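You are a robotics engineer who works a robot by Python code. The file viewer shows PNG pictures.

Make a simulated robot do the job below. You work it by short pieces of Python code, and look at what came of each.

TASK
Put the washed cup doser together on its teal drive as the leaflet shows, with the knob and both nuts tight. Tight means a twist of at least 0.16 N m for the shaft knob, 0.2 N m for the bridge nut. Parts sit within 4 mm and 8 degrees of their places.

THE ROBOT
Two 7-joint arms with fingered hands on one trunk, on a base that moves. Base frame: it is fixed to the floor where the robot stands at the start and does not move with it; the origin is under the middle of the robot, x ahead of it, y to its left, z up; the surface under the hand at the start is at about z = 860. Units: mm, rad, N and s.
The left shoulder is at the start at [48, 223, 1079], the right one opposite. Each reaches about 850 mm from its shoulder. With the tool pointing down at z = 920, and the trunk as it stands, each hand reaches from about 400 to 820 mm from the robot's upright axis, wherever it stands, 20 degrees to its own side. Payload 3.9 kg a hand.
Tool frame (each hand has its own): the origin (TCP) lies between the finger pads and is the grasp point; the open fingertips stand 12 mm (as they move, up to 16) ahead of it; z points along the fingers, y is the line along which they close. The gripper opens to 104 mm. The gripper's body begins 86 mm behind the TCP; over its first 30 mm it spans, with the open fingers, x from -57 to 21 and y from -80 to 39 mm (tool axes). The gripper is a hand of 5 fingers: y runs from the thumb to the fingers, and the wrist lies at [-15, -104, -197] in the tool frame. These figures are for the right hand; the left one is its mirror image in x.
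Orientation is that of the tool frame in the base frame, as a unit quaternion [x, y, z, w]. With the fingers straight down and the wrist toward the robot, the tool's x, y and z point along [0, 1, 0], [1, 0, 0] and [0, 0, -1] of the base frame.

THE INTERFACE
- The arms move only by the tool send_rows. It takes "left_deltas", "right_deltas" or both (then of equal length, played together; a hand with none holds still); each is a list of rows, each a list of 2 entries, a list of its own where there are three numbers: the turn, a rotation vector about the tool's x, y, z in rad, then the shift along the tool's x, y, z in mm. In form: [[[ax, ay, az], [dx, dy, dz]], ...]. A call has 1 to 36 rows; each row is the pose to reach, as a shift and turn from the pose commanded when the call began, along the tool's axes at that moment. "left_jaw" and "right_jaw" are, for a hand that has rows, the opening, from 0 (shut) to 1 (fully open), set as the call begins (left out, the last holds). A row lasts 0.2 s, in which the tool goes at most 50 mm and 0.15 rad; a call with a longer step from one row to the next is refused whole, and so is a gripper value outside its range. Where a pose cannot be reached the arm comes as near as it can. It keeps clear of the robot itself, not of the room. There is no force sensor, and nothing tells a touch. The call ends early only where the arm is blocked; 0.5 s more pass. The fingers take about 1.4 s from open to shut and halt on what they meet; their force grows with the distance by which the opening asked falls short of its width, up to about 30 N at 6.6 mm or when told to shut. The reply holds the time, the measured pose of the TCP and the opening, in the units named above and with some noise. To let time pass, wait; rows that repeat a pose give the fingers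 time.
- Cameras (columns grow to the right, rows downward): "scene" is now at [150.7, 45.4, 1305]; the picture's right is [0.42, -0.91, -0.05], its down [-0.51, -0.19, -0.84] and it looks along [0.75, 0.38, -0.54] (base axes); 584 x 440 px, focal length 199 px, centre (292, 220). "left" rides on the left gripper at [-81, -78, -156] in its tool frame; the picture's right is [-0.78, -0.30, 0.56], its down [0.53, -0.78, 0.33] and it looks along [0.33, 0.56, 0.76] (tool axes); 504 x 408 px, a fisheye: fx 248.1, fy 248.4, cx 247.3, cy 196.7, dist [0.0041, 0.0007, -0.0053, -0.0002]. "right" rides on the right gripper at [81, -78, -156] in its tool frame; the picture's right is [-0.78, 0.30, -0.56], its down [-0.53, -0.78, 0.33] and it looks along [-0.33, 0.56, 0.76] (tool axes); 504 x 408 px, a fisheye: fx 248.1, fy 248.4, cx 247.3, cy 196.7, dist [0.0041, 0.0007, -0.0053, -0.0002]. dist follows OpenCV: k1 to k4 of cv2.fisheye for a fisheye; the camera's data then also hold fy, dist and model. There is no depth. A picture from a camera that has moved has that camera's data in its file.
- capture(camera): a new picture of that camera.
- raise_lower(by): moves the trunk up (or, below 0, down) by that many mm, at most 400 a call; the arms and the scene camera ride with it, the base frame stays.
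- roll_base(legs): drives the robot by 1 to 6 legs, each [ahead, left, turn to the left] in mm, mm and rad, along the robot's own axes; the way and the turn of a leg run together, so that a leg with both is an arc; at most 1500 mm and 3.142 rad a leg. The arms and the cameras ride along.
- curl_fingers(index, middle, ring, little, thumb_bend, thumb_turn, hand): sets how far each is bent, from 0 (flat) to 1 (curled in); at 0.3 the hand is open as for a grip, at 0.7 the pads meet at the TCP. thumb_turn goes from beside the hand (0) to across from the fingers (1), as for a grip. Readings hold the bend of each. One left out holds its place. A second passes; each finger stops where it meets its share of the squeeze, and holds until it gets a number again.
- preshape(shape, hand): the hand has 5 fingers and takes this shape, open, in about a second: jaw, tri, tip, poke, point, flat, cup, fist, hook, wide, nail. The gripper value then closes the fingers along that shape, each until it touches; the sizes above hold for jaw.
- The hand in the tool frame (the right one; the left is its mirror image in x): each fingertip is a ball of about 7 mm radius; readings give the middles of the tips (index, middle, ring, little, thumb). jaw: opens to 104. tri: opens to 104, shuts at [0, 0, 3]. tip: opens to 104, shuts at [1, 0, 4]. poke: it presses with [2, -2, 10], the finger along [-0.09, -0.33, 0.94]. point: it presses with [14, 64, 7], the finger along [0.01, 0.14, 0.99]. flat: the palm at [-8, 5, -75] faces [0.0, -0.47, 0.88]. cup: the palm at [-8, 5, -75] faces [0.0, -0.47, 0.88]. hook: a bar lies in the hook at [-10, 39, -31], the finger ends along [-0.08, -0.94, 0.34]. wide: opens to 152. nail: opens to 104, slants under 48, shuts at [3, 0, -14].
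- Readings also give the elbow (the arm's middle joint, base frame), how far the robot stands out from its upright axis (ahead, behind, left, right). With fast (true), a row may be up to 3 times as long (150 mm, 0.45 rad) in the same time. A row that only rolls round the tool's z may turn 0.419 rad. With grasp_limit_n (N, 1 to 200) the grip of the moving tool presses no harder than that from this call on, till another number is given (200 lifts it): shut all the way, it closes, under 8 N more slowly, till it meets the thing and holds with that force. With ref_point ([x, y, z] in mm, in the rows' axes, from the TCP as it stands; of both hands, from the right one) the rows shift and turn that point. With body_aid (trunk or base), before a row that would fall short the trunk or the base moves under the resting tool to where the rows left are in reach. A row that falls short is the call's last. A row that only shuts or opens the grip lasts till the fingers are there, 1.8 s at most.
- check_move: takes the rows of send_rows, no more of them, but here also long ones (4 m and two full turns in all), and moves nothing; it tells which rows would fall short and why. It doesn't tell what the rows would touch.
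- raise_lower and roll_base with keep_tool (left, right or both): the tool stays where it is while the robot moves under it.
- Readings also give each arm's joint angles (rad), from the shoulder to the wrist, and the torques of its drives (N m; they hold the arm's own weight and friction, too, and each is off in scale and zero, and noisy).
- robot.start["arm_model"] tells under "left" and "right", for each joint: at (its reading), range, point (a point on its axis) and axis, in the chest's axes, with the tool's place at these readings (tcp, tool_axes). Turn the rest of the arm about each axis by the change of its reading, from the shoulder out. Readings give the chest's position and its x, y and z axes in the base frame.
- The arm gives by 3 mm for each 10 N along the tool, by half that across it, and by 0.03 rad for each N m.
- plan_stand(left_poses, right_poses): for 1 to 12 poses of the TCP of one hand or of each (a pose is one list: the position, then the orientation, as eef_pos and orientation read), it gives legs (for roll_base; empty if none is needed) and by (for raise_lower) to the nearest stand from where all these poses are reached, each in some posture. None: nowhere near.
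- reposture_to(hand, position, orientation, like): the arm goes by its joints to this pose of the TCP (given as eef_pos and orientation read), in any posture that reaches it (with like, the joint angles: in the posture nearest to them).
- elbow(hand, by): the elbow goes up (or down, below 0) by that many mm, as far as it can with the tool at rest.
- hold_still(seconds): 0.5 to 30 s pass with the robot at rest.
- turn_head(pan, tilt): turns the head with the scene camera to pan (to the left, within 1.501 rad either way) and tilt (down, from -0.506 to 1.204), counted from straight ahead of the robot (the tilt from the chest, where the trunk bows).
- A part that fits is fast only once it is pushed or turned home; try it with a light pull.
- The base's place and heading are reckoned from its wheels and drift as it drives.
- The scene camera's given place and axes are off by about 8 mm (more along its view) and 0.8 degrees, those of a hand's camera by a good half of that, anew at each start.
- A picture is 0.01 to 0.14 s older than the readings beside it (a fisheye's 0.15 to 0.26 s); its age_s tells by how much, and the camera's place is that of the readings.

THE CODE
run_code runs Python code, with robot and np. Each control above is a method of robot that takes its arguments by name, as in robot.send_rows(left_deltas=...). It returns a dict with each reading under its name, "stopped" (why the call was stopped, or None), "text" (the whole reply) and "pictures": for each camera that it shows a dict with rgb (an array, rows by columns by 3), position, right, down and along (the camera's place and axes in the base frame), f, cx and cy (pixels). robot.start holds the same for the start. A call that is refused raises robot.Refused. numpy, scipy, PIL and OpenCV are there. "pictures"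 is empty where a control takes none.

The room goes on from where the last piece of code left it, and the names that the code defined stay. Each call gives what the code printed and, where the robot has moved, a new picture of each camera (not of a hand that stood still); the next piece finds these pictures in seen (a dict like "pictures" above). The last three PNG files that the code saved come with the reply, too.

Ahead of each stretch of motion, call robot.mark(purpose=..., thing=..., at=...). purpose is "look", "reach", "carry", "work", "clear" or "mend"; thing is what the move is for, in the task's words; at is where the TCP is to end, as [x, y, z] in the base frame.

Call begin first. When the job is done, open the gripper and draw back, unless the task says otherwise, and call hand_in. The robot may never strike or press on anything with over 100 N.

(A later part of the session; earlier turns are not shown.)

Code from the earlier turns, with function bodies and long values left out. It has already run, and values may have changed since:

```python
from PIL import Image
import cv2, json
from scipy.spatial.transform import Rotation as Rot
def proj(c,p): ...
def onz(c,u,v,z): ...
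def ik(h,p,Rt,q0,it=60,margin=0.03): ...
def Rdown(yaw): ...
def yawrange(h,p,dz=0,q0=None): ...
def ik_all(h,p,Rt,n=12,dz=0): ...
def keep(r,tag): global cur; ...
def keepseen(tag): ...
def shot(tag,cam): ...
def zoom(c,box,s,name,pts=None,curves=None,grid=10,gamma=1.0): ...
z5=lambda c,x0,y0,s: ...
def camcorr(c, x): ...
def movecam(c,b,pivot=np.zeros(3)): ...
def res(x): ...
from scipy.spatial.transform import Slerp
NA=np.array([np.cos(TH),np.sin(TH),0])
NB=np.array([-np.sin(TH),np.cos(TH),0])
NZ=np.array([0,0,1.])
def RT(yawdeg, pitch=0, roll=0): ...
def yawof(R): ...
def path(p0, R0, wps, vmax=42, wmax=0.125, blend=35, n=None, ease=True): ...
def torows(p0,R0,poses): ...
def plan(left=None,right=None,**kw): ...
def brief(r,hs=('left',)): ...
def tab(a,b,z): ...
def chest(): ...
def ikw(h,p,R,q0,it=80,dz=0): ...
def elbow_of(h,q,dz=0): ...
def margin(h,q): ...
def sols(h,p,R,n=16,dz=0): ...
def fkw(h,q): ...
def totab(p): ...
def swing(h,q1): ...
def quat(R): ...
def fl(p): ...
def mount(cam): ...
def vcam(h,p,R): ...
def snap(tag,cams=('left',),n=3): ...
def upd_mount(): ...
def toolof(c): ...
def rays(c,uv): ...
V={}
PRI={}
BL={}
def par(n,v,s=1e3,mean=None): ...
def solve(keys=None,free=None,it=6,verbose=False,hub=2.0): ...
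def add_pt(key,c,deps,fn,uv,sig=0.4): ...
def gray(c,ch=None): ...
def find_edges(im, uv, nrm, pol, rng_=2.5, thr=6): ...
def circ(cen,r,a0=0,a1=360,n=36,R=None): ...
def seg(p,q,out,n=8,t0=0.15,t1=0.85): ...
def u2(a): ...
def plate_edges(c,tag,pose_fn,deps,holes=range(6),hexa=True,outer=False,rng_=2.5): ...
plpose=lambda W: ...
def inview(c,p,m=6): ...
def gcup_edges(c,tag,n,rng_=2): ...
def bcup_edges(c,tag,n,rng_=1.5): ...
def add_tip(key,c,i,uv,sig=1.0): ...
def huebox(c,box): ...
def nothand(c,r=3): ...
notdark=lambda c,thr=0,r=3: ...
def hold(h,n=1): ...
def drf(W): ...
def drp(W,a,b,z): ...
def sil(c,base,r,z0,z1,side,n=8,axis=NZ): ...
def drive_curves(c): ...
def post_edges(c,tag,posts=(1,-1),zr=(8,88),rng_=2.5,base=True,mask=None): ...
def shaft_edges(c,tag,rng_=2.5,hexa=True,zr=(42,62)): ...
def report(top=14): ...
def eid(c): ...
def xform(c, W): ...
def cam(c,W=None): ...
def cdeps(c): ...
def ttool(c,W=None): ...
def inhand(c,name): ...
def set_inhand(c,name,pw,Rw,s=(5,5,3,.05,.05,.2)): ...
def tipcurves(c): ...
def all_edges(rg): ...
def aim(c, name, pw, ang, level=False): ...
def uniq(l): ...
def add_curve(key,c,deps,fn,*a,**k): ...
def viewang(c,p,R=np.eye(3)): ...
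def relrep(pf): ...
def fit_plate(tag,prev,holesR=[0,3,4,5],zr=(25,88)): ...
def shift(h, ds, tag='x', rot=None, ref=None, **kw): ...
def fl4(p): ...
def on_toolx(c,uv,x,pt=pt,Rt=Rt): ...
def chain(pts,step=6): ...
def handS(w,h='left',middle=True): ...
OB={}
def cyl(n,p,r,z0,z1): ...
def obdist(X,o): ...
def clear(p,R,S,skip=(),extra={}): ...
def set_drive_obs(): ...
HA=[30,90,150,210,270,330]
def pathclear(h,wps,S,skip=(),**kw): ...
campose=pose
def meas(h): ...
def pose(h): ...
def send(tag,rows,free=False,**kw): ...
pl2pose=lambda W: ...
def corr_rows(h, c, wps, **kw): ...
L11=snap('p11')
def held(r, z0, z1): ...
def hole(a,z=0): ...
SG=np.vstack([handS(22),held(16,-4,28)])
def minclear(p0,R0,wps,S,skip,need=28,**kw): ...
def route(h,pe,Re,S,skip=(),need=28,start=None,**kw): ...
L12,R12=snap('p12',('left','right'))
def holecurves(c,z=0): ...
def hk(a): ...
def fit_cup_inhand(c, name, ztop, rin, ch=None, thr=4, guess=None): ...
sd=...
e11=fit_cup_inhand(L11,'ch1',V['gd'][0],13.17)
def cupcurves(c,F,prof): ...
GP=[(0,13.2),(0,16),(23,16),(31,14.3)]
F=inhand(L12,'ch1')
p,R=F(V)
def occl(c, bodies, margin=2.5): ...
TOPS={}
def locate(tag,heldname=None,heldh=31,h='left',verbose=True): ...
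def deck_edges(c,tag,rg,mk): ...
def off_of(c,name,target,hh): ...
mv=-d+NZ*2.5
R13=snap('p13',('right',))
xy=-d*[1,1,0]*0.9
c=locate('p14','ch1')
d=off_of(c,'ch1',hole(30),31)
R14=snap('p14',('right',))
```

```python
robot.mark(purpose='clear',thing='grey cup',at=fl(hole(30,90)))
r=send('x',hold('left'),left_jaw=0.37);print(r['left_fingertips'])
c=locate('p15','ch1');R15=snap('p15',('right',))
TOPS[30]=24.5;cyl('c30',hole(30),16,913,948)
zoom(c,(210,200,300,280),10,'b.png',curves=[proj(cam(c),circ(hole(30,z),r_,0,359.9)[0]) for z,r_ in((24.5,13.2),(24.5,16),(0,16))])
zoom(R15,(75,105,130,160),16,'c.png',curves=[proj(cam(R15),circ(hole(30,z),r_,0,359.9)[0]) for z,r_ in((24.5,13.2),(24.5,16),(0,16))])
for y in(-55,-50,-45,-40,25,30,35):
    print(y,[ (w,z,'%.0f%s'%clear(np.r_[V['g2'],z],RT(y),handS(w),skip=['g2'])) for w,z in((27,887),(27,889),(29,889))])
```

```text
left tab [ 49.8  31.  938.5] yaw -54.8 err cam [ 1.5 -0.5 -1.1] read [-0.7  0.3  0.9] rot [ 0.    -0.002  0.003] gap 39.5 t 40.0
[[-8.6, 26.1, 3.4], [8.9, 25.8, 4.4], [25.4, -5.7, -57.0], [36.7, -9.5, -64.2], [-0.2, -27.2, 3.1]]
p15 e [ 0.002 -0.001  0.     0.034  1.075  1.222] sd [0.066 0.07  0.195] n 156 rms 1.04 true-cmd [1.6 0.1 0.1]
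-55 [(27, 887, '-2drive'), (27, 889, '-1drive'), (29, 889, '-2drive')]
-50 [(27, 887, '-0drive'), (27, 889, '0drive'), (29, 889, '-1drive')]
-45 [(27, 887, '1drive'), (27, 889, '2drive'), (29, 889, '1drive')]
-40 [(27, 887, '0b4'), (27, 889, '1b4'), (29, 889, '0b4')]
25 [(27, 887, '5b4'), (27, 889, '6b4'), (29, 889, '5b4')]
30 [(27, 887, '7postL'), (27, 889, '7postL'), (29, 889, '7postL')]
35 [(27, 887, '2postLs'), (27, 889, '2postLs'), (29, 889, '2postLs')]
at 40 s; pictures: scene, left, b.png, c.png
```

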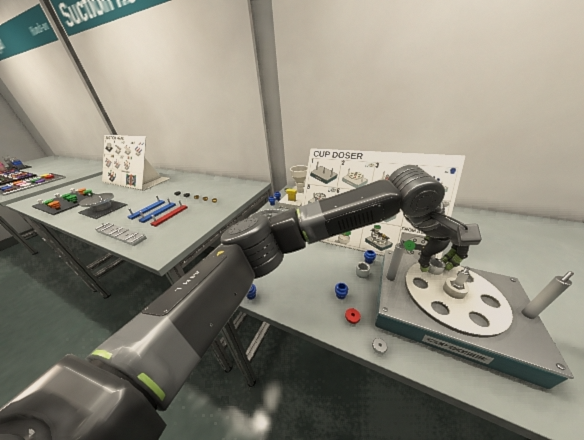

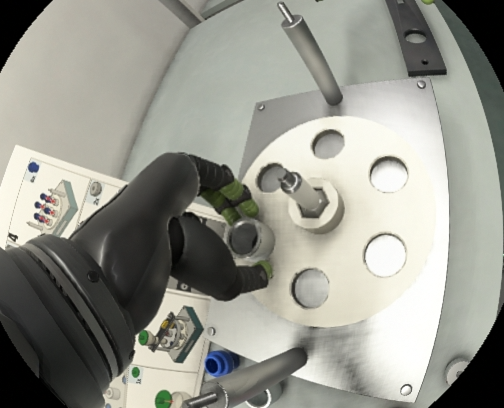

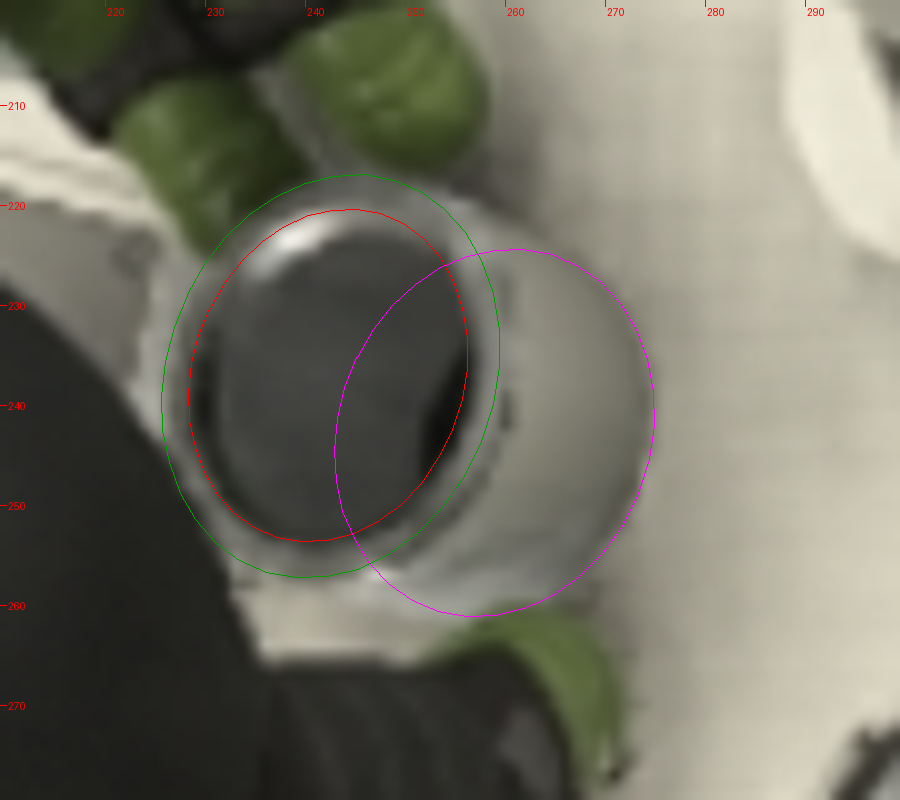

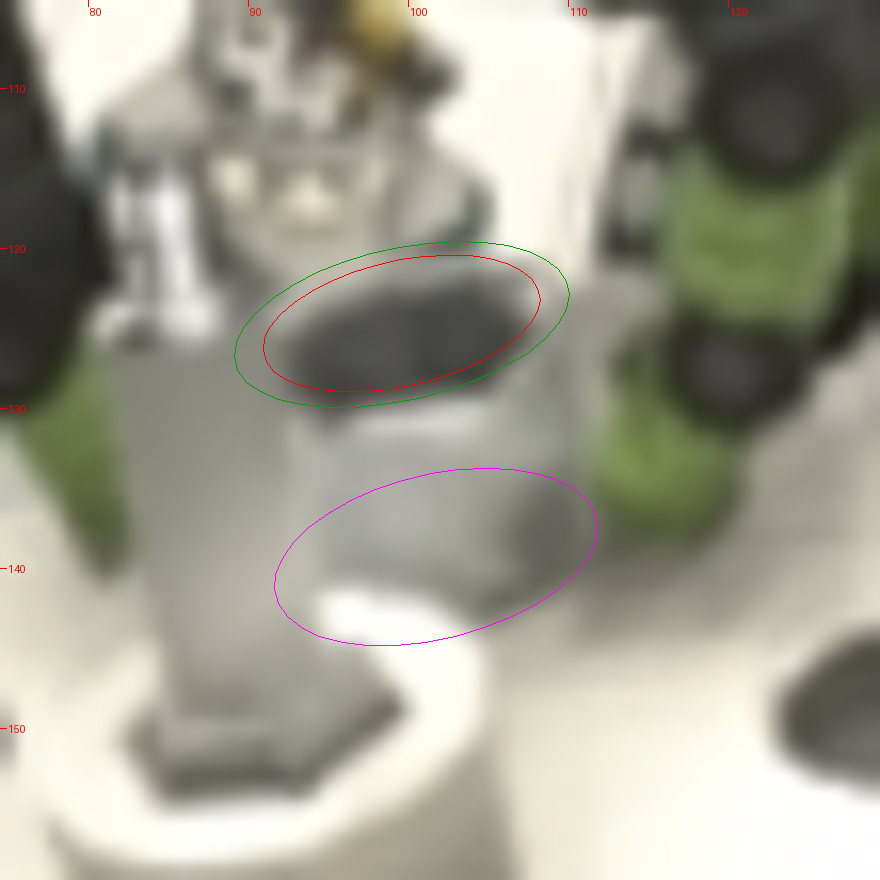

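```python
def meas(h):
    p,R=campose(h);p2=np.array(cur[h+'_eef_pos']);R2_=Rot.from_quat(cur[h+'_orientation']).as_matrix()
    return 0.25*p+0.75*p2,Rot.from_matrix([R,R2_]).mean().as_matrix()
_snap=snap
def snap(tag,cams=('left',),n=3):
    o=_snap(tag,cams,n)
    for c in(o if isinstance(o,list) else[o]):
        if c['cam']!='scene':
            p,R=toolof(c);h=c['cam']
            e=np.r_[0.5*Rot.from_matrix(c[h+'_R']@R.T).as_rotvec(),0.75*(c[h+'_p']-p)]
            c['eid']='e_%s_%s'%(tag,h);par(c['eid'],e,[.002]*3+[1.0]*3)
    return o
def go(h,wps,slow=2,free=True,**kw):
    p0,R0=pose(h);ps=path(p0,R0,wps,**{k:kw.pop(k) for k in('vmax','blend','wmax') if k in kw})
    # soften the last step
    for i in range(slow):
        a=ps[-2] if len(ps)>1 else(p0,R0);b=ps[-1]
        ps.insert(-1,(a[0]+(b[0]-a[0])*0.6,Slerp([0,1],Rot.from_matrix([a[1],b[1]]))(0.6).as_matrix()))
    rows={h+'_deltas':torows(p0,R0,ps)};ck=robot.check_move(**rows)['text']
    assert 'every row is in reach' in ck,ck
    return send('x',rows,free=free,**kw)
NS=[20]
def nt(): NS[0]+=1;return 'p%d'%NS[0]
def pick_gray(n,yaw,jaw=0.44,z=887,w=30):
    o=OB.pop(n);tgt=np.r_[V[n],z];OB['tgt']=o
    print('grasp clearance',clear(tgt,RT(yaw),handS(w),skip=['tgt']))
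    wps=route('left',tgt,RT(yaw),handS(w));OB.pop('tgt')
    robot.mark(purpose='reach',thing='grey cup',at=fl(tgt))
    go('left',wps,left_jaw=jaw)
    r=send('x',hold('left'),left_jaw=0.0,grasp_limit_n=12);print(r['left_fingertips'])
    c=snap(nt());e=fit_cup_inhand(c,'ch',V['gd'][0],13.17)
    zoom(c,(205,195,305,285),7,'a.png',pts=e,curves=cupcurves(c,inhand(c,'ch'),GP))
    return c
def hover(target,yaw,hh,gap,S,thing,name='ch'):
    x=V[name];R=RT(yaw);M=R@Rot.from_rotvec([x[3],x[4],0]).as_matrix()@np.diag([1,-1,-1.])
    p=target+NZ*gap+M[:,2]*hh-R@x[:3]
    print('place clearance',clear(p-NZ*(gap+8),R,handS(26),skip=['drive','plate']))
    wps=route('left',p-BIAS,R,S);robot.mark(purpose='carry',thing=thing,at=fl(p-NZ*(gap+8)))
    go('left',wps,slow=3)
    c=locate(nt(),name,hh);return c,off_of(c,name,target,hh)
BIAS=np.array([1.5,0.5,0.])
c=pick_gray('g6',-55,jaw=0.40,w=28)
```

```text
grasp clearance (np.float64(30.87758359283675), 'g5')
route clear 30 postLs rows 19 [[49.0, 31.0, 1044.0], [18.0, 195.0, 1110.0], [-40.0, 499.0, 952.0], [-40.0, 499.0, 887.0]]
left tab [-40.3 498.4 885.8] yaw -54.8 err cam [ 1.1 -1.9 -0.5] read [ 0.1 -0.3 -1.5] rot [ 0.    -0.005  0.004] gap 42.1 t 45.3
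left tab [-40.3 498.5 885.7] yaw -54.8 err cam [ 1.  -1.6 -0.2] read [-0.  -0.  -1.2] rot [-0.001 -0.004  0.003] gap 27.5 t 46.8
[[-8.8, 18.9, 4.7], [8.8, 20.1, 4.0], [24.5, -7.1, -60.9], [36.0, -6.7, -65.6], [0.5, -21.8, 2.7]]
in hand [ 1.363 -0.805 -4.731  0.005 -0.003 -0.922] n 28 rms 1.06
at 47 s; pictures: scene, left, a.png
```

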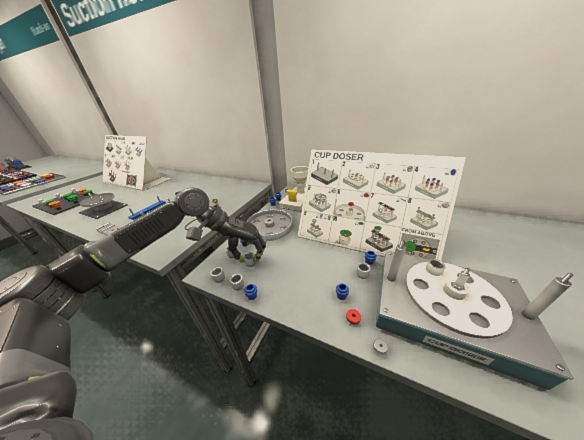

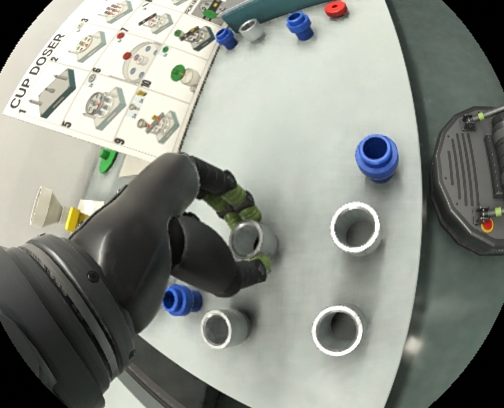

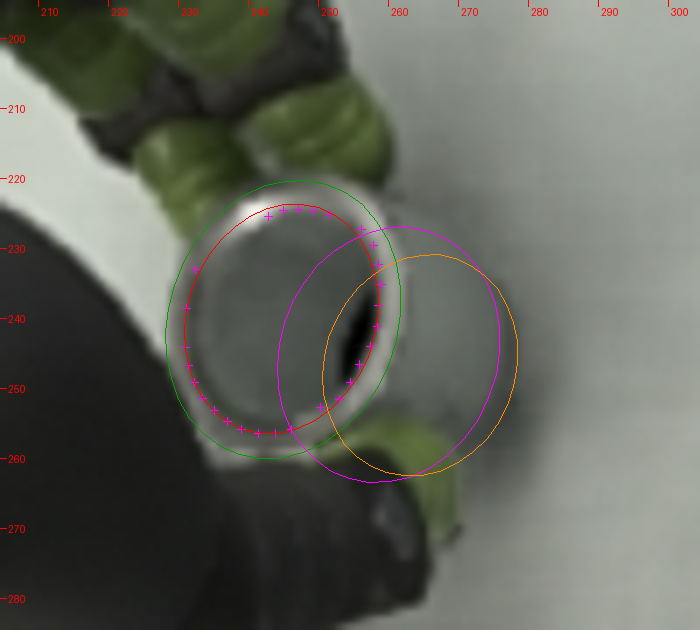

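```python
LID1=c
TOPS[30]=23
c,d=hover(hole(90),-62,31,8,SG,'grey cup')
def showcup(c,name='ch',prof=GP,R=True):
    zoom(c,(205,195,305,285),7,'b.png',curves=cupcurves(c,inhand(c,name),prof)+holecurves(c))
    if R:
        Rc=snap(c['tag'],('right',));V[eid(Rc)][:]=V['e_p10_right'] if 0 else V[eid(Rc)]
        align_right(Rc);u,v=proj(cam(Rc),inhand(c,name)(V)[0])
        zoom(Rc,(u-30,v-18,u+30,v+42),12,'c.png',curves=cupcurves(Rc,inhand(c,name),prof))
def align_right(Rc):
    tag='R'+Rc['tag']
    for rg in(3,1.5):
        post_edges(Rc,tag,rng_=rg);solve(keys=[k for k in BL if k[0]==tag],free=[eid(Rc)],it=2)
    for k in[k for k in BL if k[0]==tag]:BL.pop(k)
showcup(c)
```

```text
place clearance (np.float64(3.8626289317676434), 'hub')
route clear 31 postLs rows 18 [[-40.0, 499.0, 932.0], [-86.0, 213.0, 1110.0], [-3.0, 59.0, 1082.0], [-3.0, 59.0, 957.0]]
left tab [ -3.5  58.7 956.1] yaw -62.3 err cam [-0.9 -1.1 -2.1] read [-0.6 -0.3 -0.7] rot [-0.002 -0.001 -0.004] gap 26.7 t 51.9
p22 e [ 0.001 -0.    -0.001  2.173 -0.03   0.934] sd [0.134 0.093 0.27 ] n 124 rms 0.87 true-cmd [ 1.  -1.4 -0.9]
  bottom off [-0.74 -1.55  6.8 ] tilt [ 0.004 -0.002]
at 52 s; pictures: scene, left, b.png, c.png
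```

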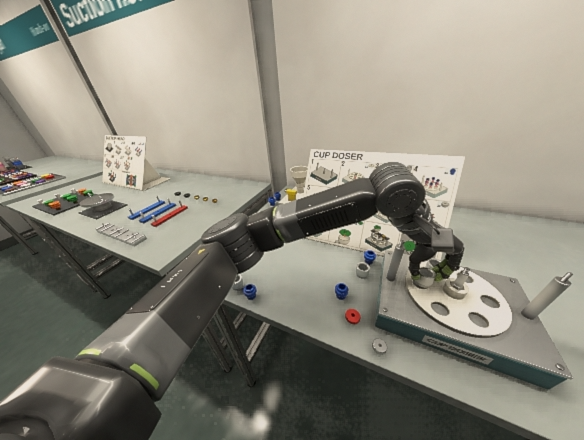

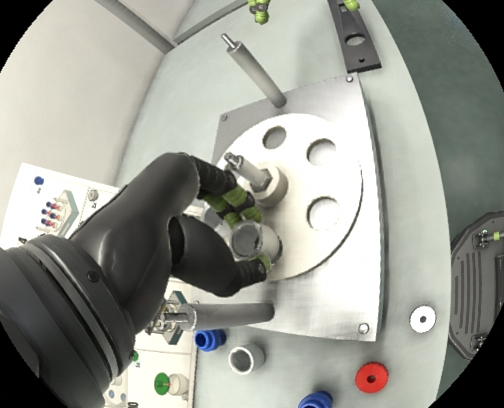

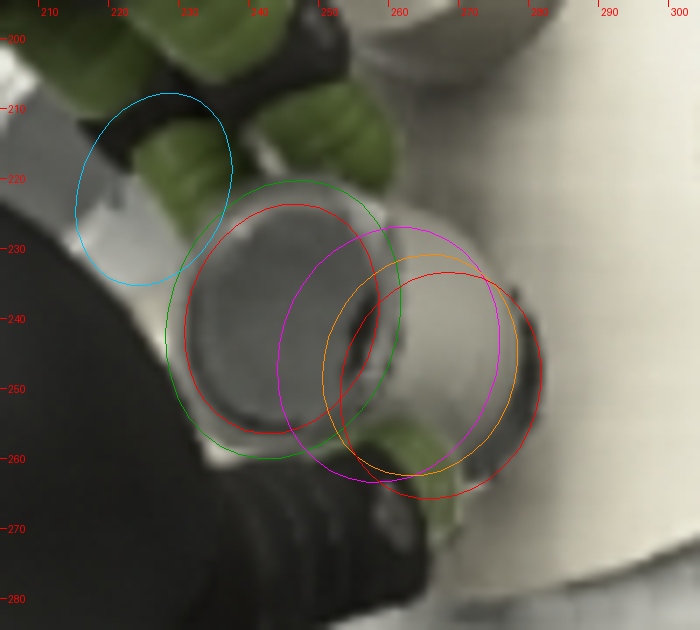

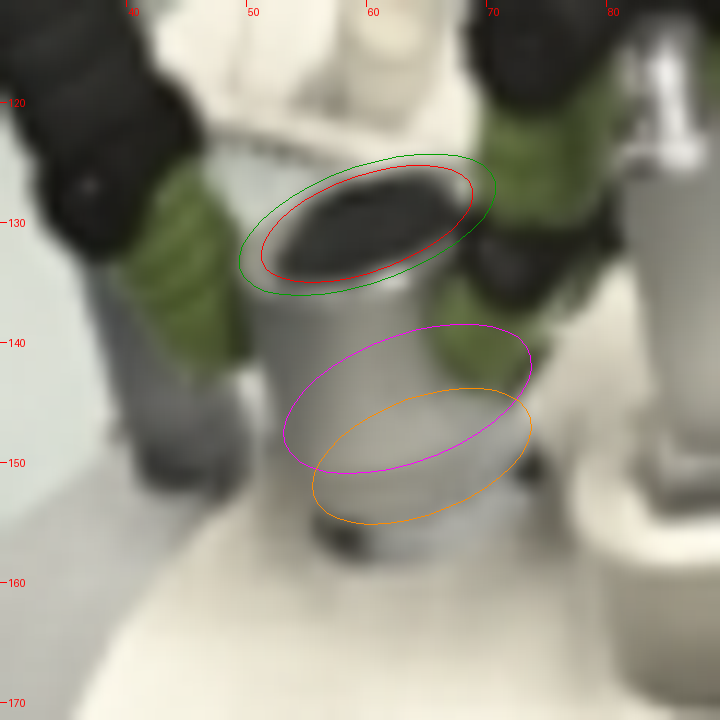

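```python
def insert(d,depth,target,hh,name='ch',gain=0.9,step=3.0,h='left'):
    xy=-d*[1,1,0]*gain;tot=d[2]+depth
    zs=[min(d[2]*0.4,tot),min(d[2]*0.75,tot)]
    while zs[-1]<tot-0.01:zs.append(min(zs[-1]+step,tot))
    shift(h,[xy-z*NZ for z in zs])
    c=locate(nt(),name,hh,h);return c,off_of(c,name,target,hh)
c,d=insert(d,8.5,hole(90),31);showcup(c)
```

```text
left tab [ -3.4  60.  942.5] yaw -62.1 err cam [-0.9 -2.  -0.4] read [-1.  -0.1  1.3] rot [-0.001 -0.002 -0.001] gap 25.4 t 53.3
p23 e [ 0.001 -0.001  0.     1.553  0.731  1.502] sd [0.131 0.083 0.253] n 126 rms 0.85 true-cmd [ 0.2 -1.4  1.1]
  bottom off [-0.85 -0.17 -6.47] tilt [ 0.002 -0.001]
at 53 s; pictures: scene, left, b.png, c.png
```

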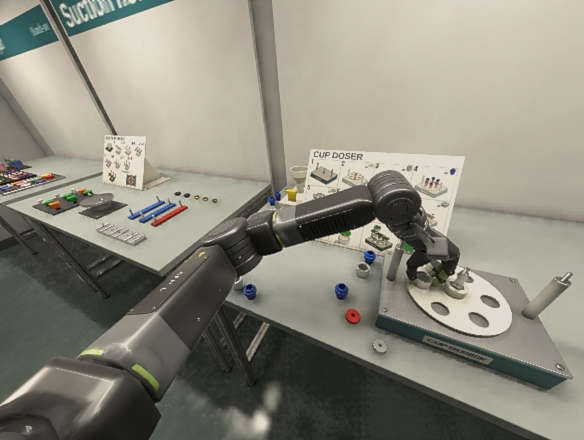

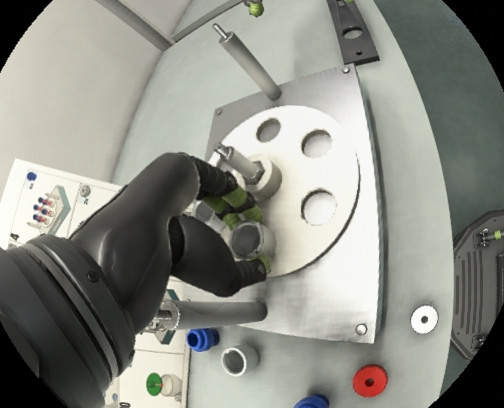

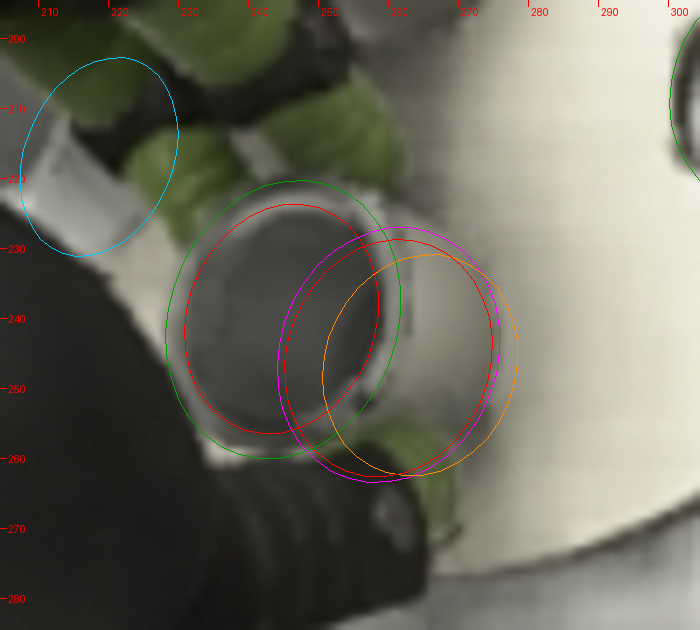

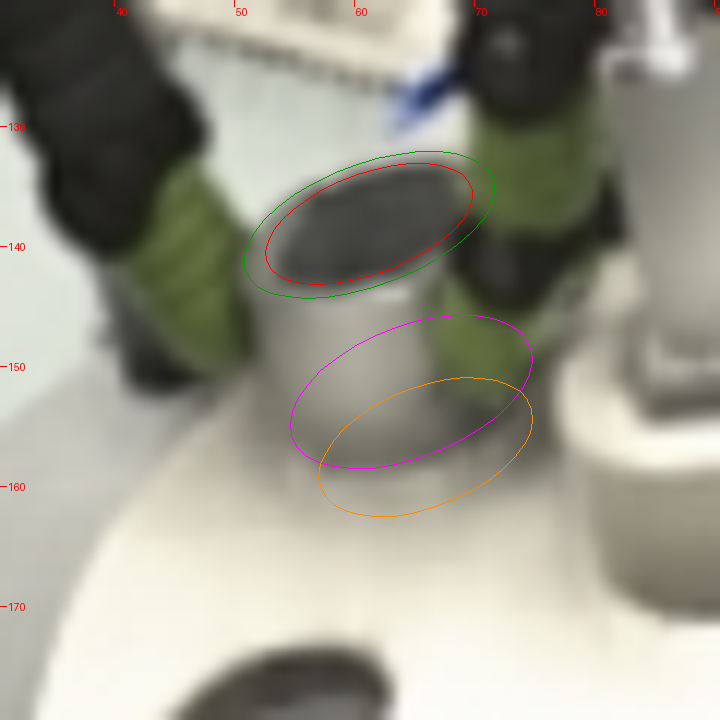

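```python
def release(a,top,thing,jaw=0.355,prof=((23,13.2),(23,16),(0,16))):
    robot.mark(purpose='clear',thing=thing,at=fl(hole(a,90)))
    r=send('x',hold('left'),left_jaw=jaw);print(r['left_fingertips'])
    TOPS[a]=top;cyl('c%d'%a,hole(a),16.3,913,V['pl2'][2]+top)
    c=locate(nt());Rc=snap(c['tag'],('right',));align_right(Rc)
    cv=lambda c:[proj(cam(c),circ(hole(a,z),r_,0,359.9)[0]) for z,r_ in prof]
    a_=zoom(c,(205,195,305,285),6,None,curves=cv(c));u,v=proj(cam(Rc),hole(a,top))
    b_=zoom(Rc,(u-30,v-18,u+30,v+36),10,None,curves=cv(Rc));side([a_,b_],'b.png')
def side(ims,name):
    W_=sum(i.width for i in ims);H_=max(i.height for i in ims);o=Image.new('RGB',(W_,H_));x=0
    for i in ims:o.paste(i,(x,0));x+=i.width
    o.save(name)
release(90,23,'grey cup')
```

```text
left tab [ -4.6  60.1 941.3] yaw -62.2 err cam [-1.9 -2.1 -1.7] read [-2.2 -0.5  0.1] rot [-0.002 -0.001 -0.003] gap 37.1 t 54.9
[[-8.6, 25.6, 4.3], [7.2, 25.6, 4.5], [24.6, -6.2, -57.2], [37.1, -7.9, -62.6], [0.1, -25.6, 3.4]]
p24 e [ 0.     0.    -0.     1.762  1.023  1.262] sd [0.13  0.085 0.257] n 124 rms 0.88 true-cmd [-0.5 -1.  -0.4]
at 55 s; pictures: scene, left, b.png
```

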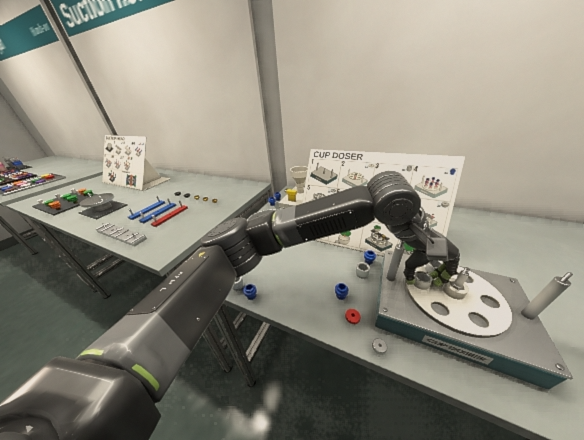

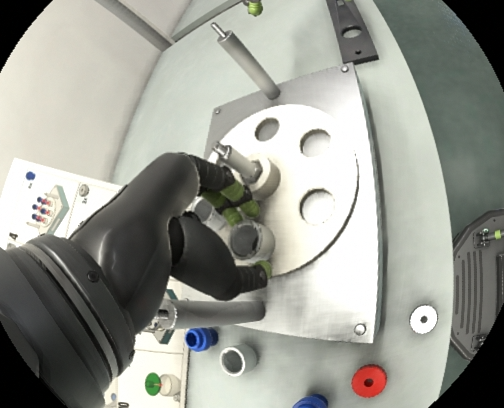

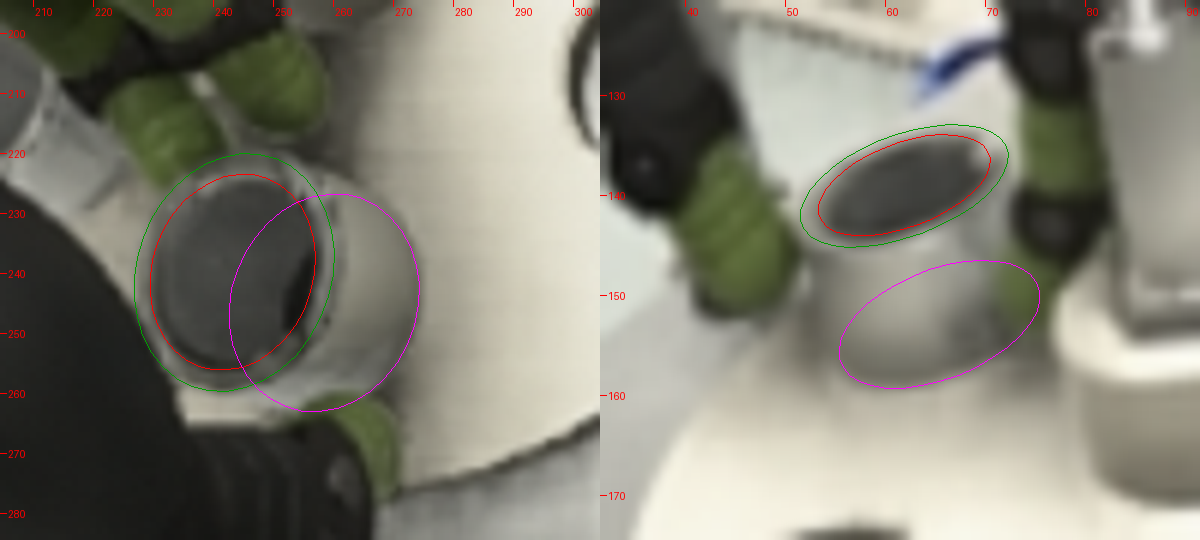

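```python
def rim_here(c,guess,z,rin,ch=None,thr=5):
    par('tmp',guess[:2],6)
    for rg in(3.5,2,1.2):
        e=add_curve(('tmp',),c,['tmp'],lambda W:circ(np.r_[W['tmp'],z],rin,n=36),+1,rg,ch=ch,thr=thr,mask=nothand(c,1))
        solve(keys=[('tmp',)],free=['tmp'],it=3)
    f=BL.pop(('tmp',))[1](V);print('seen at',(V['tmp']-guess[:2]).round(1),'n',len(f),'rms %.2f'%np.sqrt(np.mean(f**2)));assert len(f)>14
    return V['tmp'].copy()
def pick_gray(n,yaw,jaw=0.42,z=887,w=29):
    o=OB.pop(n);tgt=np.r_[V[n],z];OB['tgt']=o
    print('grasp clearance',clear(tgt,RT(yaw),handS(w),skip=['tgt']))
    wps=route('left',tgt+[0,0,34],RT(yaw),handS(27));OB.pop('tgt')
    robot.mark(purpose='reach',thing='grey cup',at=fl(tgt))
    go('left',wps,slow=1)
    c=snap(nt());xy=rim_here(c,V[n],V['gd'][0],13.17)
    d=np.r_[xy,z]-ttool(c)[0];d[:2]=0.7*d[:2]+0.3*(tgt-pose('left')[0])[:2];d[2]=z-pose('left')[0][2]
    shift('left',[d*[.7,.7,.25],d*[1,1,.6],d*[1,1,.88],d],left_jaw=jaw,free=True)
    r=send('x',hold('left'),left_jaw=0.0,grasp_limit_n=12);print(r['left_fingertips'])
    c=snap(nt());e=fit_cup_inhand(c,'ch',V['gd'][0],13.17)
    zoom(c,(205,195,305,285),7,'a.png',pts=e,curves=cupcurves(c,inhand(c,'ch'),GP))
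    return c
c=pick_gray('g4',-40)
```

```text
grasp clearance (np.float64(16.861556237019748), 'b2')
route clear 29 postLs rows 17 [[-2.0, 60.0, 1047.0], [-114.0, 208.0, 1080.0], [-123.0, 481.0, 956.0], [-123.0, 481.0, 921.0]]
left tab [-122.1  481.2  921.6] yaw -39.8 err cam [ 0.2 -1.1 -0.6] read [0.5 0.8 1. ] rot [-0.     0.004  0.003] gap 37.2 t 59.6
seen at [-0.1  2.1] n 21 rms 1.33
left tab [-122.6  481.3  886.4] yaw -39.8 err cam [ 1.  -2.  -0.1] read [ 0.1 -0.6 -0.8] rot [-0.     0.002  0.002] gap 42.4 t 60.9
left tab [-123.   482.   885.8] yaw -39.8 err cam [ 1.6 -1.4 -1.1] read [-1.   0.3 -1. ] rot [0.    0.002 0.002] gap 27.1 t 62.5
[[-8.9, 18.0, 4.2], [8.8, 19.1, 3.0], [25.2, -7.4, -59.5], [35.7, -7.8, -66.6], [-0.4, -22.1, 2.1]]
in hand [ 1.432 -0.907 -5.125 -0.004  0.002 -1.183] n 31 rms 0.96
at 62 s; pictures: scene, left, a.png
```

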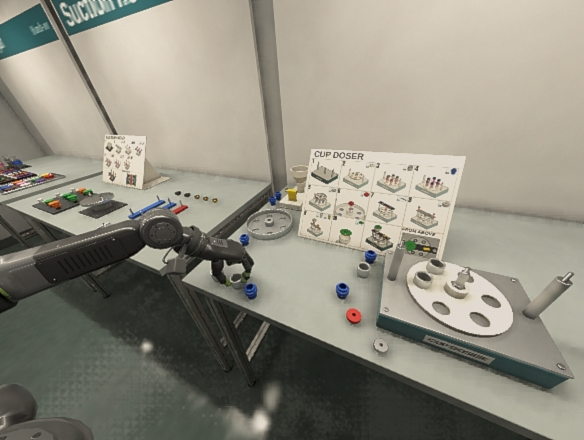

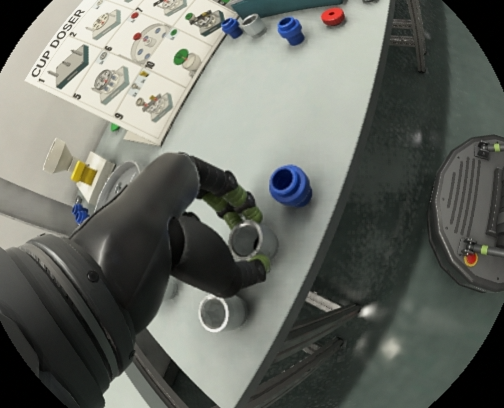

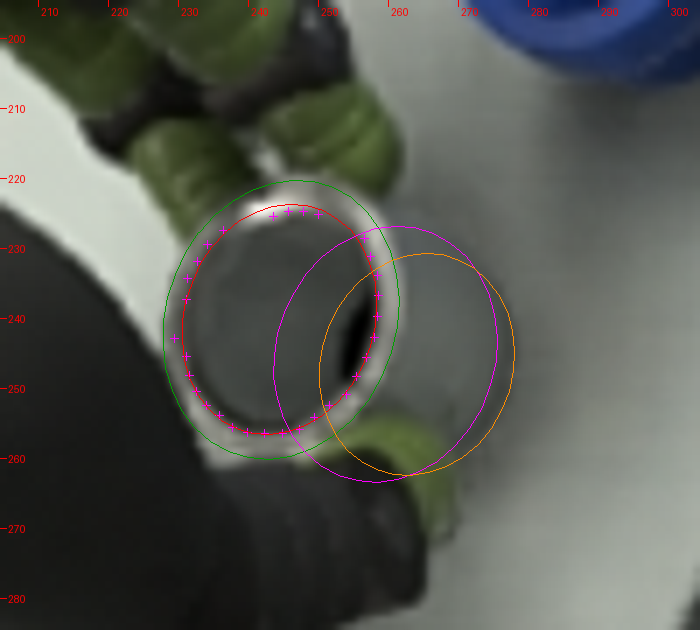

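```python
LID2=c
par('screws',[89,126.5,4.2,0.8],[5,5,2,1.5])
def deck_edges(c,tag,rg,mk):
    E=[np.zeros((0,2))]
    for i,(sa,sb) in enumerate(((1,1),(1,-1),(-1,-1),(-1,1))):
        if inview(c,drp(V,sa*89,sb*126,0),10):
            f=lambda W,sa=sa,sb=sb:circ(drp(W,sa*W['screws'][0],sb*W['screws'][1],W['screws'][3]),W['screws'][2],n=16)
            E.append(add_curve((tag,'screw',i),c,['dr','screws'],f,+1,min(rg,2),mask=mk,neff=4,thr=12))
    return np.vstack(E)
def hubhex(c,tag,rg):
    mk=occl(c,[(drp(V,0,0,82),7.5,50)]+[(hole(a,z),16.5,z) for a,z in TOPS.items()],1.5);E=[]
    for k in range(6):
        def f(W,k=k):
            p,R=pl2pose(W);rr=W['pld'][4]/np.cos(np.pi/6);t=p+NZ*W['pld'][3]
            return seg(t+R@u2((k-.5)*np.pi/3)*rr,t+R@u2((k+.5)*np.pi/3)*rr,R@u2(k*np.pi/3),5,.25,.75)
        E.append(add_curve((tag,'hex',k),c,['pl2','pld'],f,+1,min(rg,2),neff=2,mask=mk,thr=12))
    return np.vstack(E)
cs=[shot(t,'left') for t in('p13','p22','p24')]+[L12]
for c_ in cs:
    for sa,sb in((1,1),(1,-1),(-1,-1),(-1,1)):pass
print([onz(cam(L12),u,v,914).round(1) for u,v in((412,379),(426,98),(273.5,116),(229.5,330))])
print([totab(onz(cam(L12),u,v,914)).round(1) for u,v in((412,379),(426,98),(273.5,116),(229.5,330))])
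for rg in(2,1.5):
    for c_ in cs:e=deck_edges(c_,c_['tag'],rg,nothand(c_))
    solve(free=['screws'],it=3)
print(V['screws']);zoom(L12,(220,80,450,400),3,'b.png',pts=e)
```

```text
[array([403.2, 326.4, 914. ]), array([478.4,  89.3, 914. ]), array([648.2, 143.1, 914. ]), array([573. , 379.7, 914. ])]
[array([-89.2, 124.2, 914. ]), array([ -89.2, -124.4,  914. ]), array([  88.9, -124.5,  914. ]), array([ 88.7, 123.7, 914. ])]
[ 88.715 123.943   4.902   1.552]
at 62 s; pictures: b.png
```

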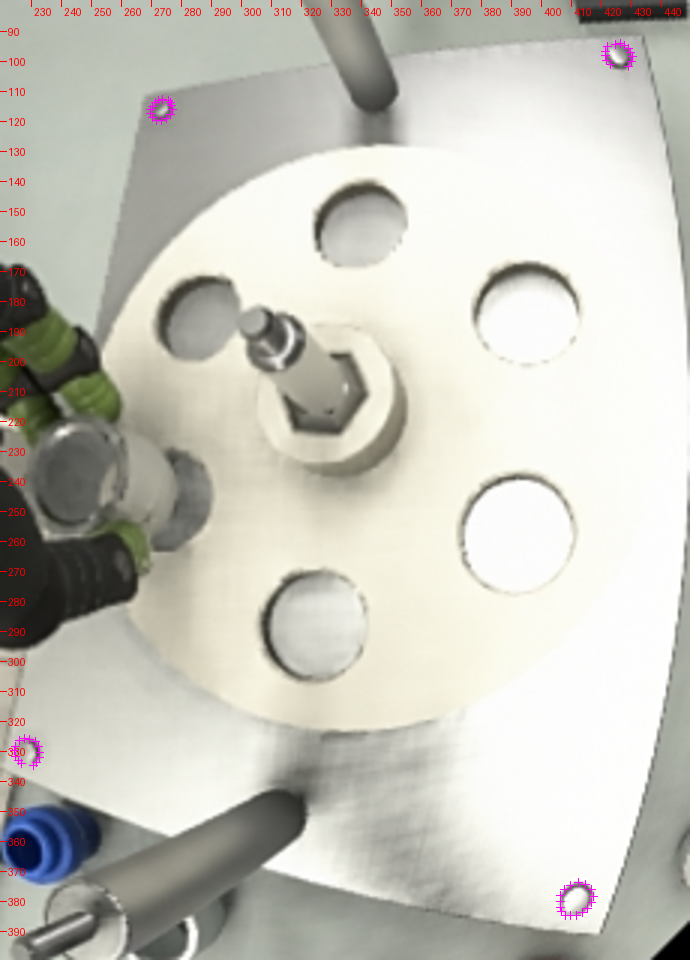

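```python
_de=deck_edges
def deck_edges(c,tag,rg,mk): return np.vstack([_de(c,tag,rg,mk),hubhex(c,tag,rg)]) if USEHEX else _de(c,tag,rg,mk)
USEHEX=True;BIAS=np.array([1.0,-0.3,0.])
c,d=hover(hole(330),-62,31,8,SG,'grey cup');showcup(c)
```

```text
place clearance (np.float64(10.017334918871509), 'c30')
route clear 30 postLs rows 20 [[-123.0, 482.0, 962.0], [-10.0, 149.0, 1110.0], [50.0, -30.0, 1052.0], [50.0, -30.0, 957.0]]
left tab [ 49.1 -30.6 957.1] yaw -62.2 err cam [-1.4 -0.9 -0.6] read [-0.9 -1.5  0.6] rot [ 0.    -0.002 -0.004] gap 25.0 t 68.3
p27 e [-0.001 -0.001  0.     2.044  0.13   0.205] sd [0.086 0.083 0.182] n 151 rms 1.13 true-cmd [ 0.7 -0.7 -0.4]
  bottom off [-0.47 -0.43  7.65] tilt [-0.005  0.005]
at 68 s; pictures: scene, left, b.png, c.png
```

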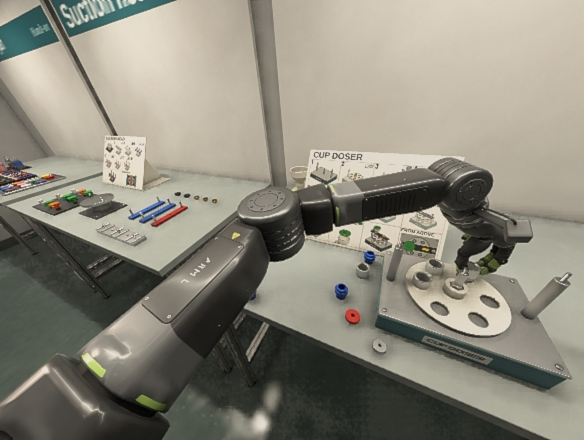

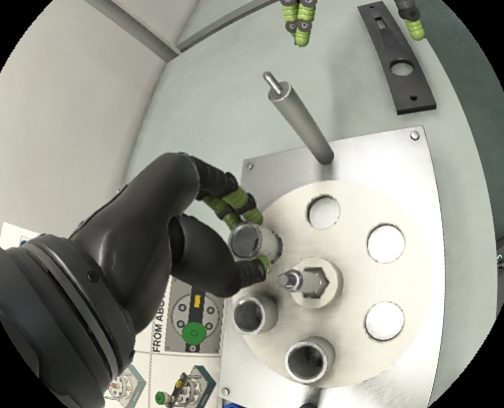

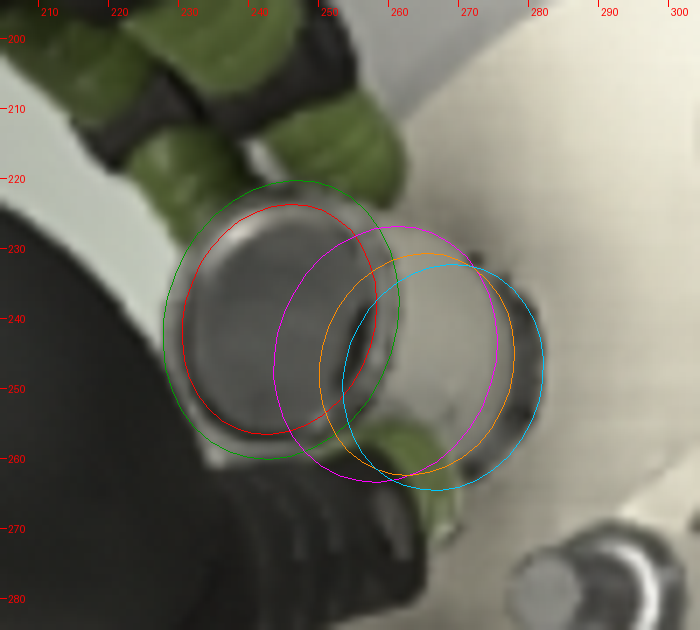

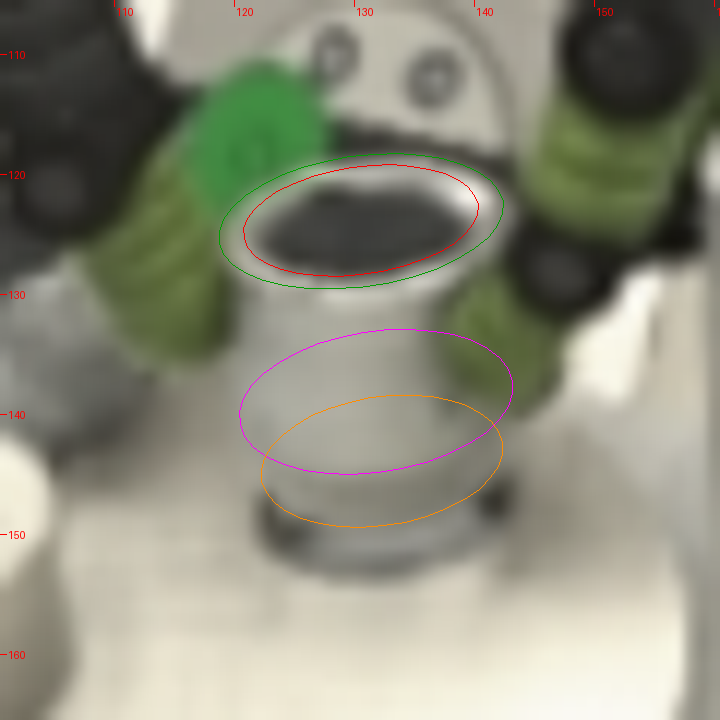

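```python
def seat(a,d,depth=8.5,hh=31,top=23,thing='grey cup',need=5,base=0,prof=GP,**kw):
    c,d=insert(d,depth,hole(a,base),hh);showcup(c,prof=prof)
    import shutil;shutil.copy('c.png','a.png')
    if d[2]<-need and np.hypot(*d[:2])<2: release(a,top,thing,**kw);return True
    print('NOT IN');return False
seat(330,d)
```

```text
left tab [ 49.6 -29.5 942.6] yaw -62.3 err cam [-1.7 -1.7  0.4] read [-0.6  0.2  2.4] rot [-0.001 -0.004 -0.004] gap 25.1 t 69.8
p28 e [-0.002 -0.     0.     1.604  0.941  0.992] sd [0.075 0.072 0.17 ] n 151 rms 1.09 true-cmd [-0.3 -0.7  1.4]
  bottom off [-1.03 -0.11 -6.66] tilt [-0.006  0.006]
left tab [ 49.4 -29.7 941.4] yaw -62.2 err cam [ 0.5 -1.2 -0.7] read [-1.5 -0.3  1.2] rot [ 0.    -0.001 -0.002] gap 36.3 t 71.4
[[-9.2, 25.9, 5.1], [9.0, 24.1, 4.5], [24.8, -7.2, -60.1], [35.9, -7.6, -65.1], [0.6, -25.6, 3.6]]
p29 e [-0.001  0.    -0.001 -0.508  0.815  0.216] sd [0.074 0.071 0.169] n 151 rms 1.01 true-cmd [-0.1 -0.3 -0.5]
at 71 s; pictures: scene, left, c.png, a.png, b.png
```

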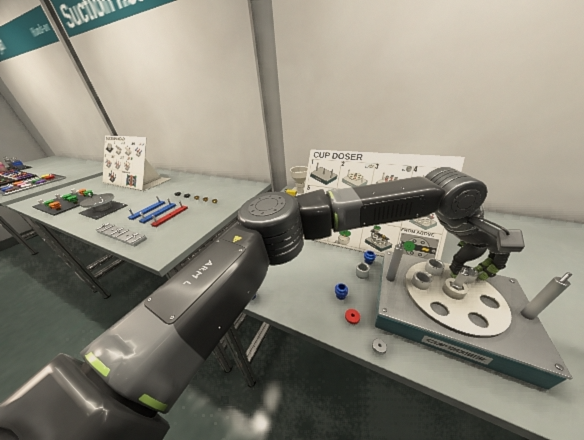

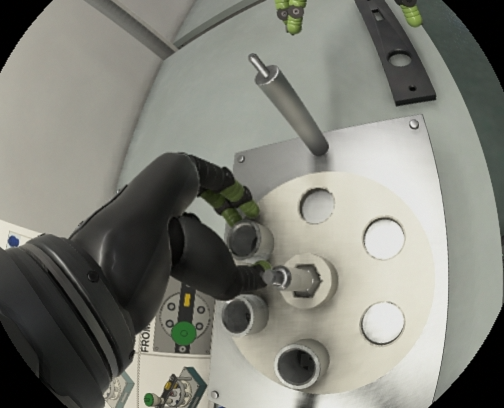

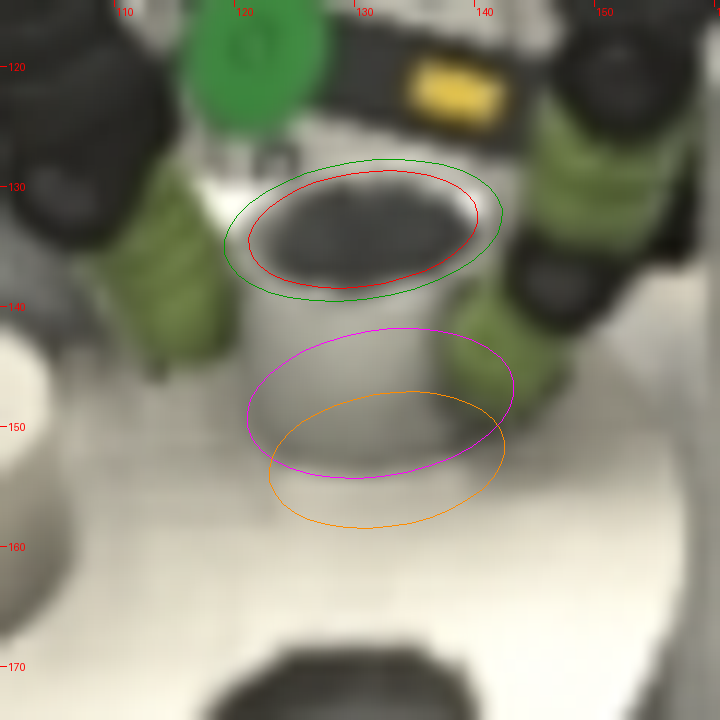

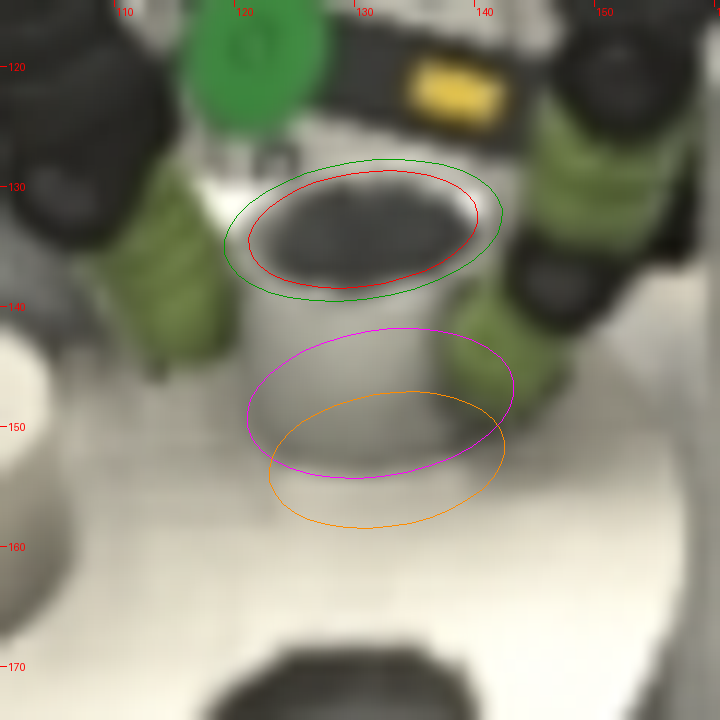

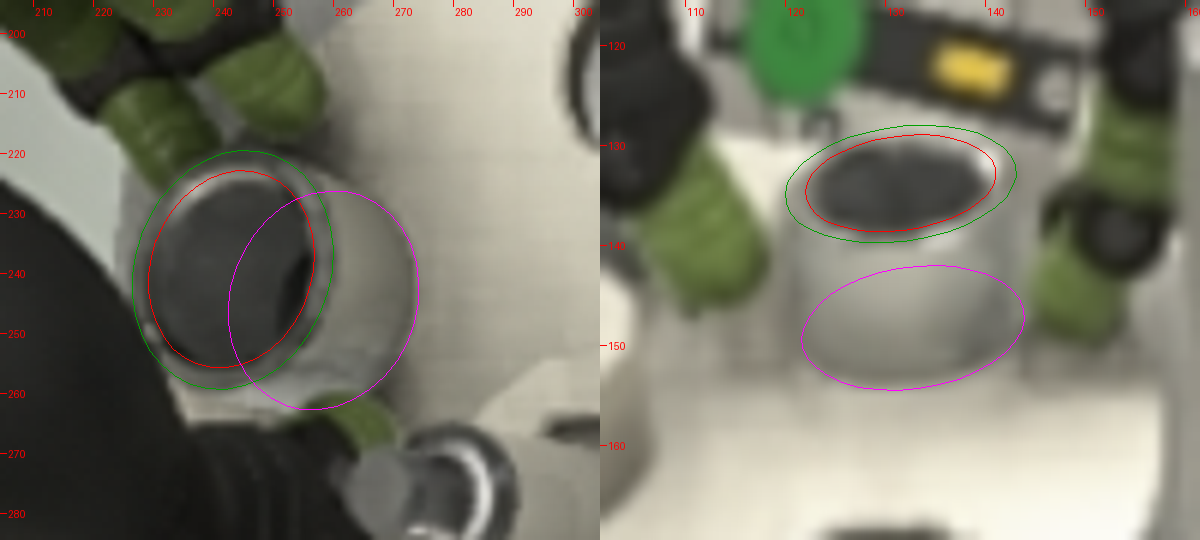

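```python
def seat(a,d,depth=8.5,hh=31,top=23,thing='grey cup',need=5,base=0,cp=GP,**kw):
    c,d=insert(d,depth,hole(a,base),hh)
    if d[2]<-need and np.hypot(*d[:2])<2: release(a,top,thing,**kw);return True
    showcup(c,prof=cp);print('NOT IN');return False
c=pick_gray('g3',-42);assert 24<cur['left_finger_gap']<31
c,d=hover(hole(270),-45,31,8,SG,'grey cup');showcup(c)
```

```text
grasp clearance (np.float64(50.00900406447555), 'g5')
route clear 29 postLs rows 20 [[51.0, -29.0, 1016.0], [-80.0, 173.0, 1080.0], [-122.0, 548.0, 956.0], [-122.0, 548.0, 921.0]]
left tab [-122.4  548.1  921.9] yaw -42.1 err cam [ 0.1 -1.5 -0.5] read [-0.   0.   1.4] rot [ 0.001  0.001 -0.002] gap 36.3 t 76.8
seen at [0.5 1. ] n 22 rms 1.11
left tab [-122.6  549.2  886.6] yaw -42.1 err cam [-0.3 -0.3 -0.6] read [-1.1 -0.3 -0.3] rot [ 0.002  0.    -0.002] gap 43.5 t 77.9
left tab [-122.7  549.1  886.9] yaw -42.1 err cam [-0.1 -0.3 -0.2] read [-1.  -0.3  0.1] rot [ 0.001  0.    -0.001] gap 27.5 t 79.2
[[-8.8, 20.6, 3.6], [8.5, 20.3, 4.2], [25.3, -7.3, -57.0], [36.7, -7.6, -62.8], [-0.7, -22.2, 2.8]]
in hand [-0.454 -2.292 -4.794 -0.002 -0.001 -1.143] n 27 rms 0.81
place clearance (np.float64(14.334232352805664), 'postR')
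route clear 33 stud rows 21 [[-122.0, 549.0, 932.0], [-111.0, 153.0, 1080.0], [2.0, -60.0, 1052.0], [2.0, -60.0, 957.0]]
left tab [  0.3 -59.4 958.3] yaw -45.2 err cam [-1.4 -0.3 -0.7] read [-1.7  0.1  1.8] rot [-0.005 -0.    -0.004] gap 25.8 t 85.2
p32 e [-0.     0.    -0.001  1.496 -0.3    1.614] sd [0.123 0.073 0.247] n 112 rms 0.95 true-cmd [ 0.3 -0.7  0.6]
  bottom off [-1.01 -0.15  8.91] tilt [0.002 0.007]
at 85 s; pictures: scene, left, a.png, b.png, c.png
```

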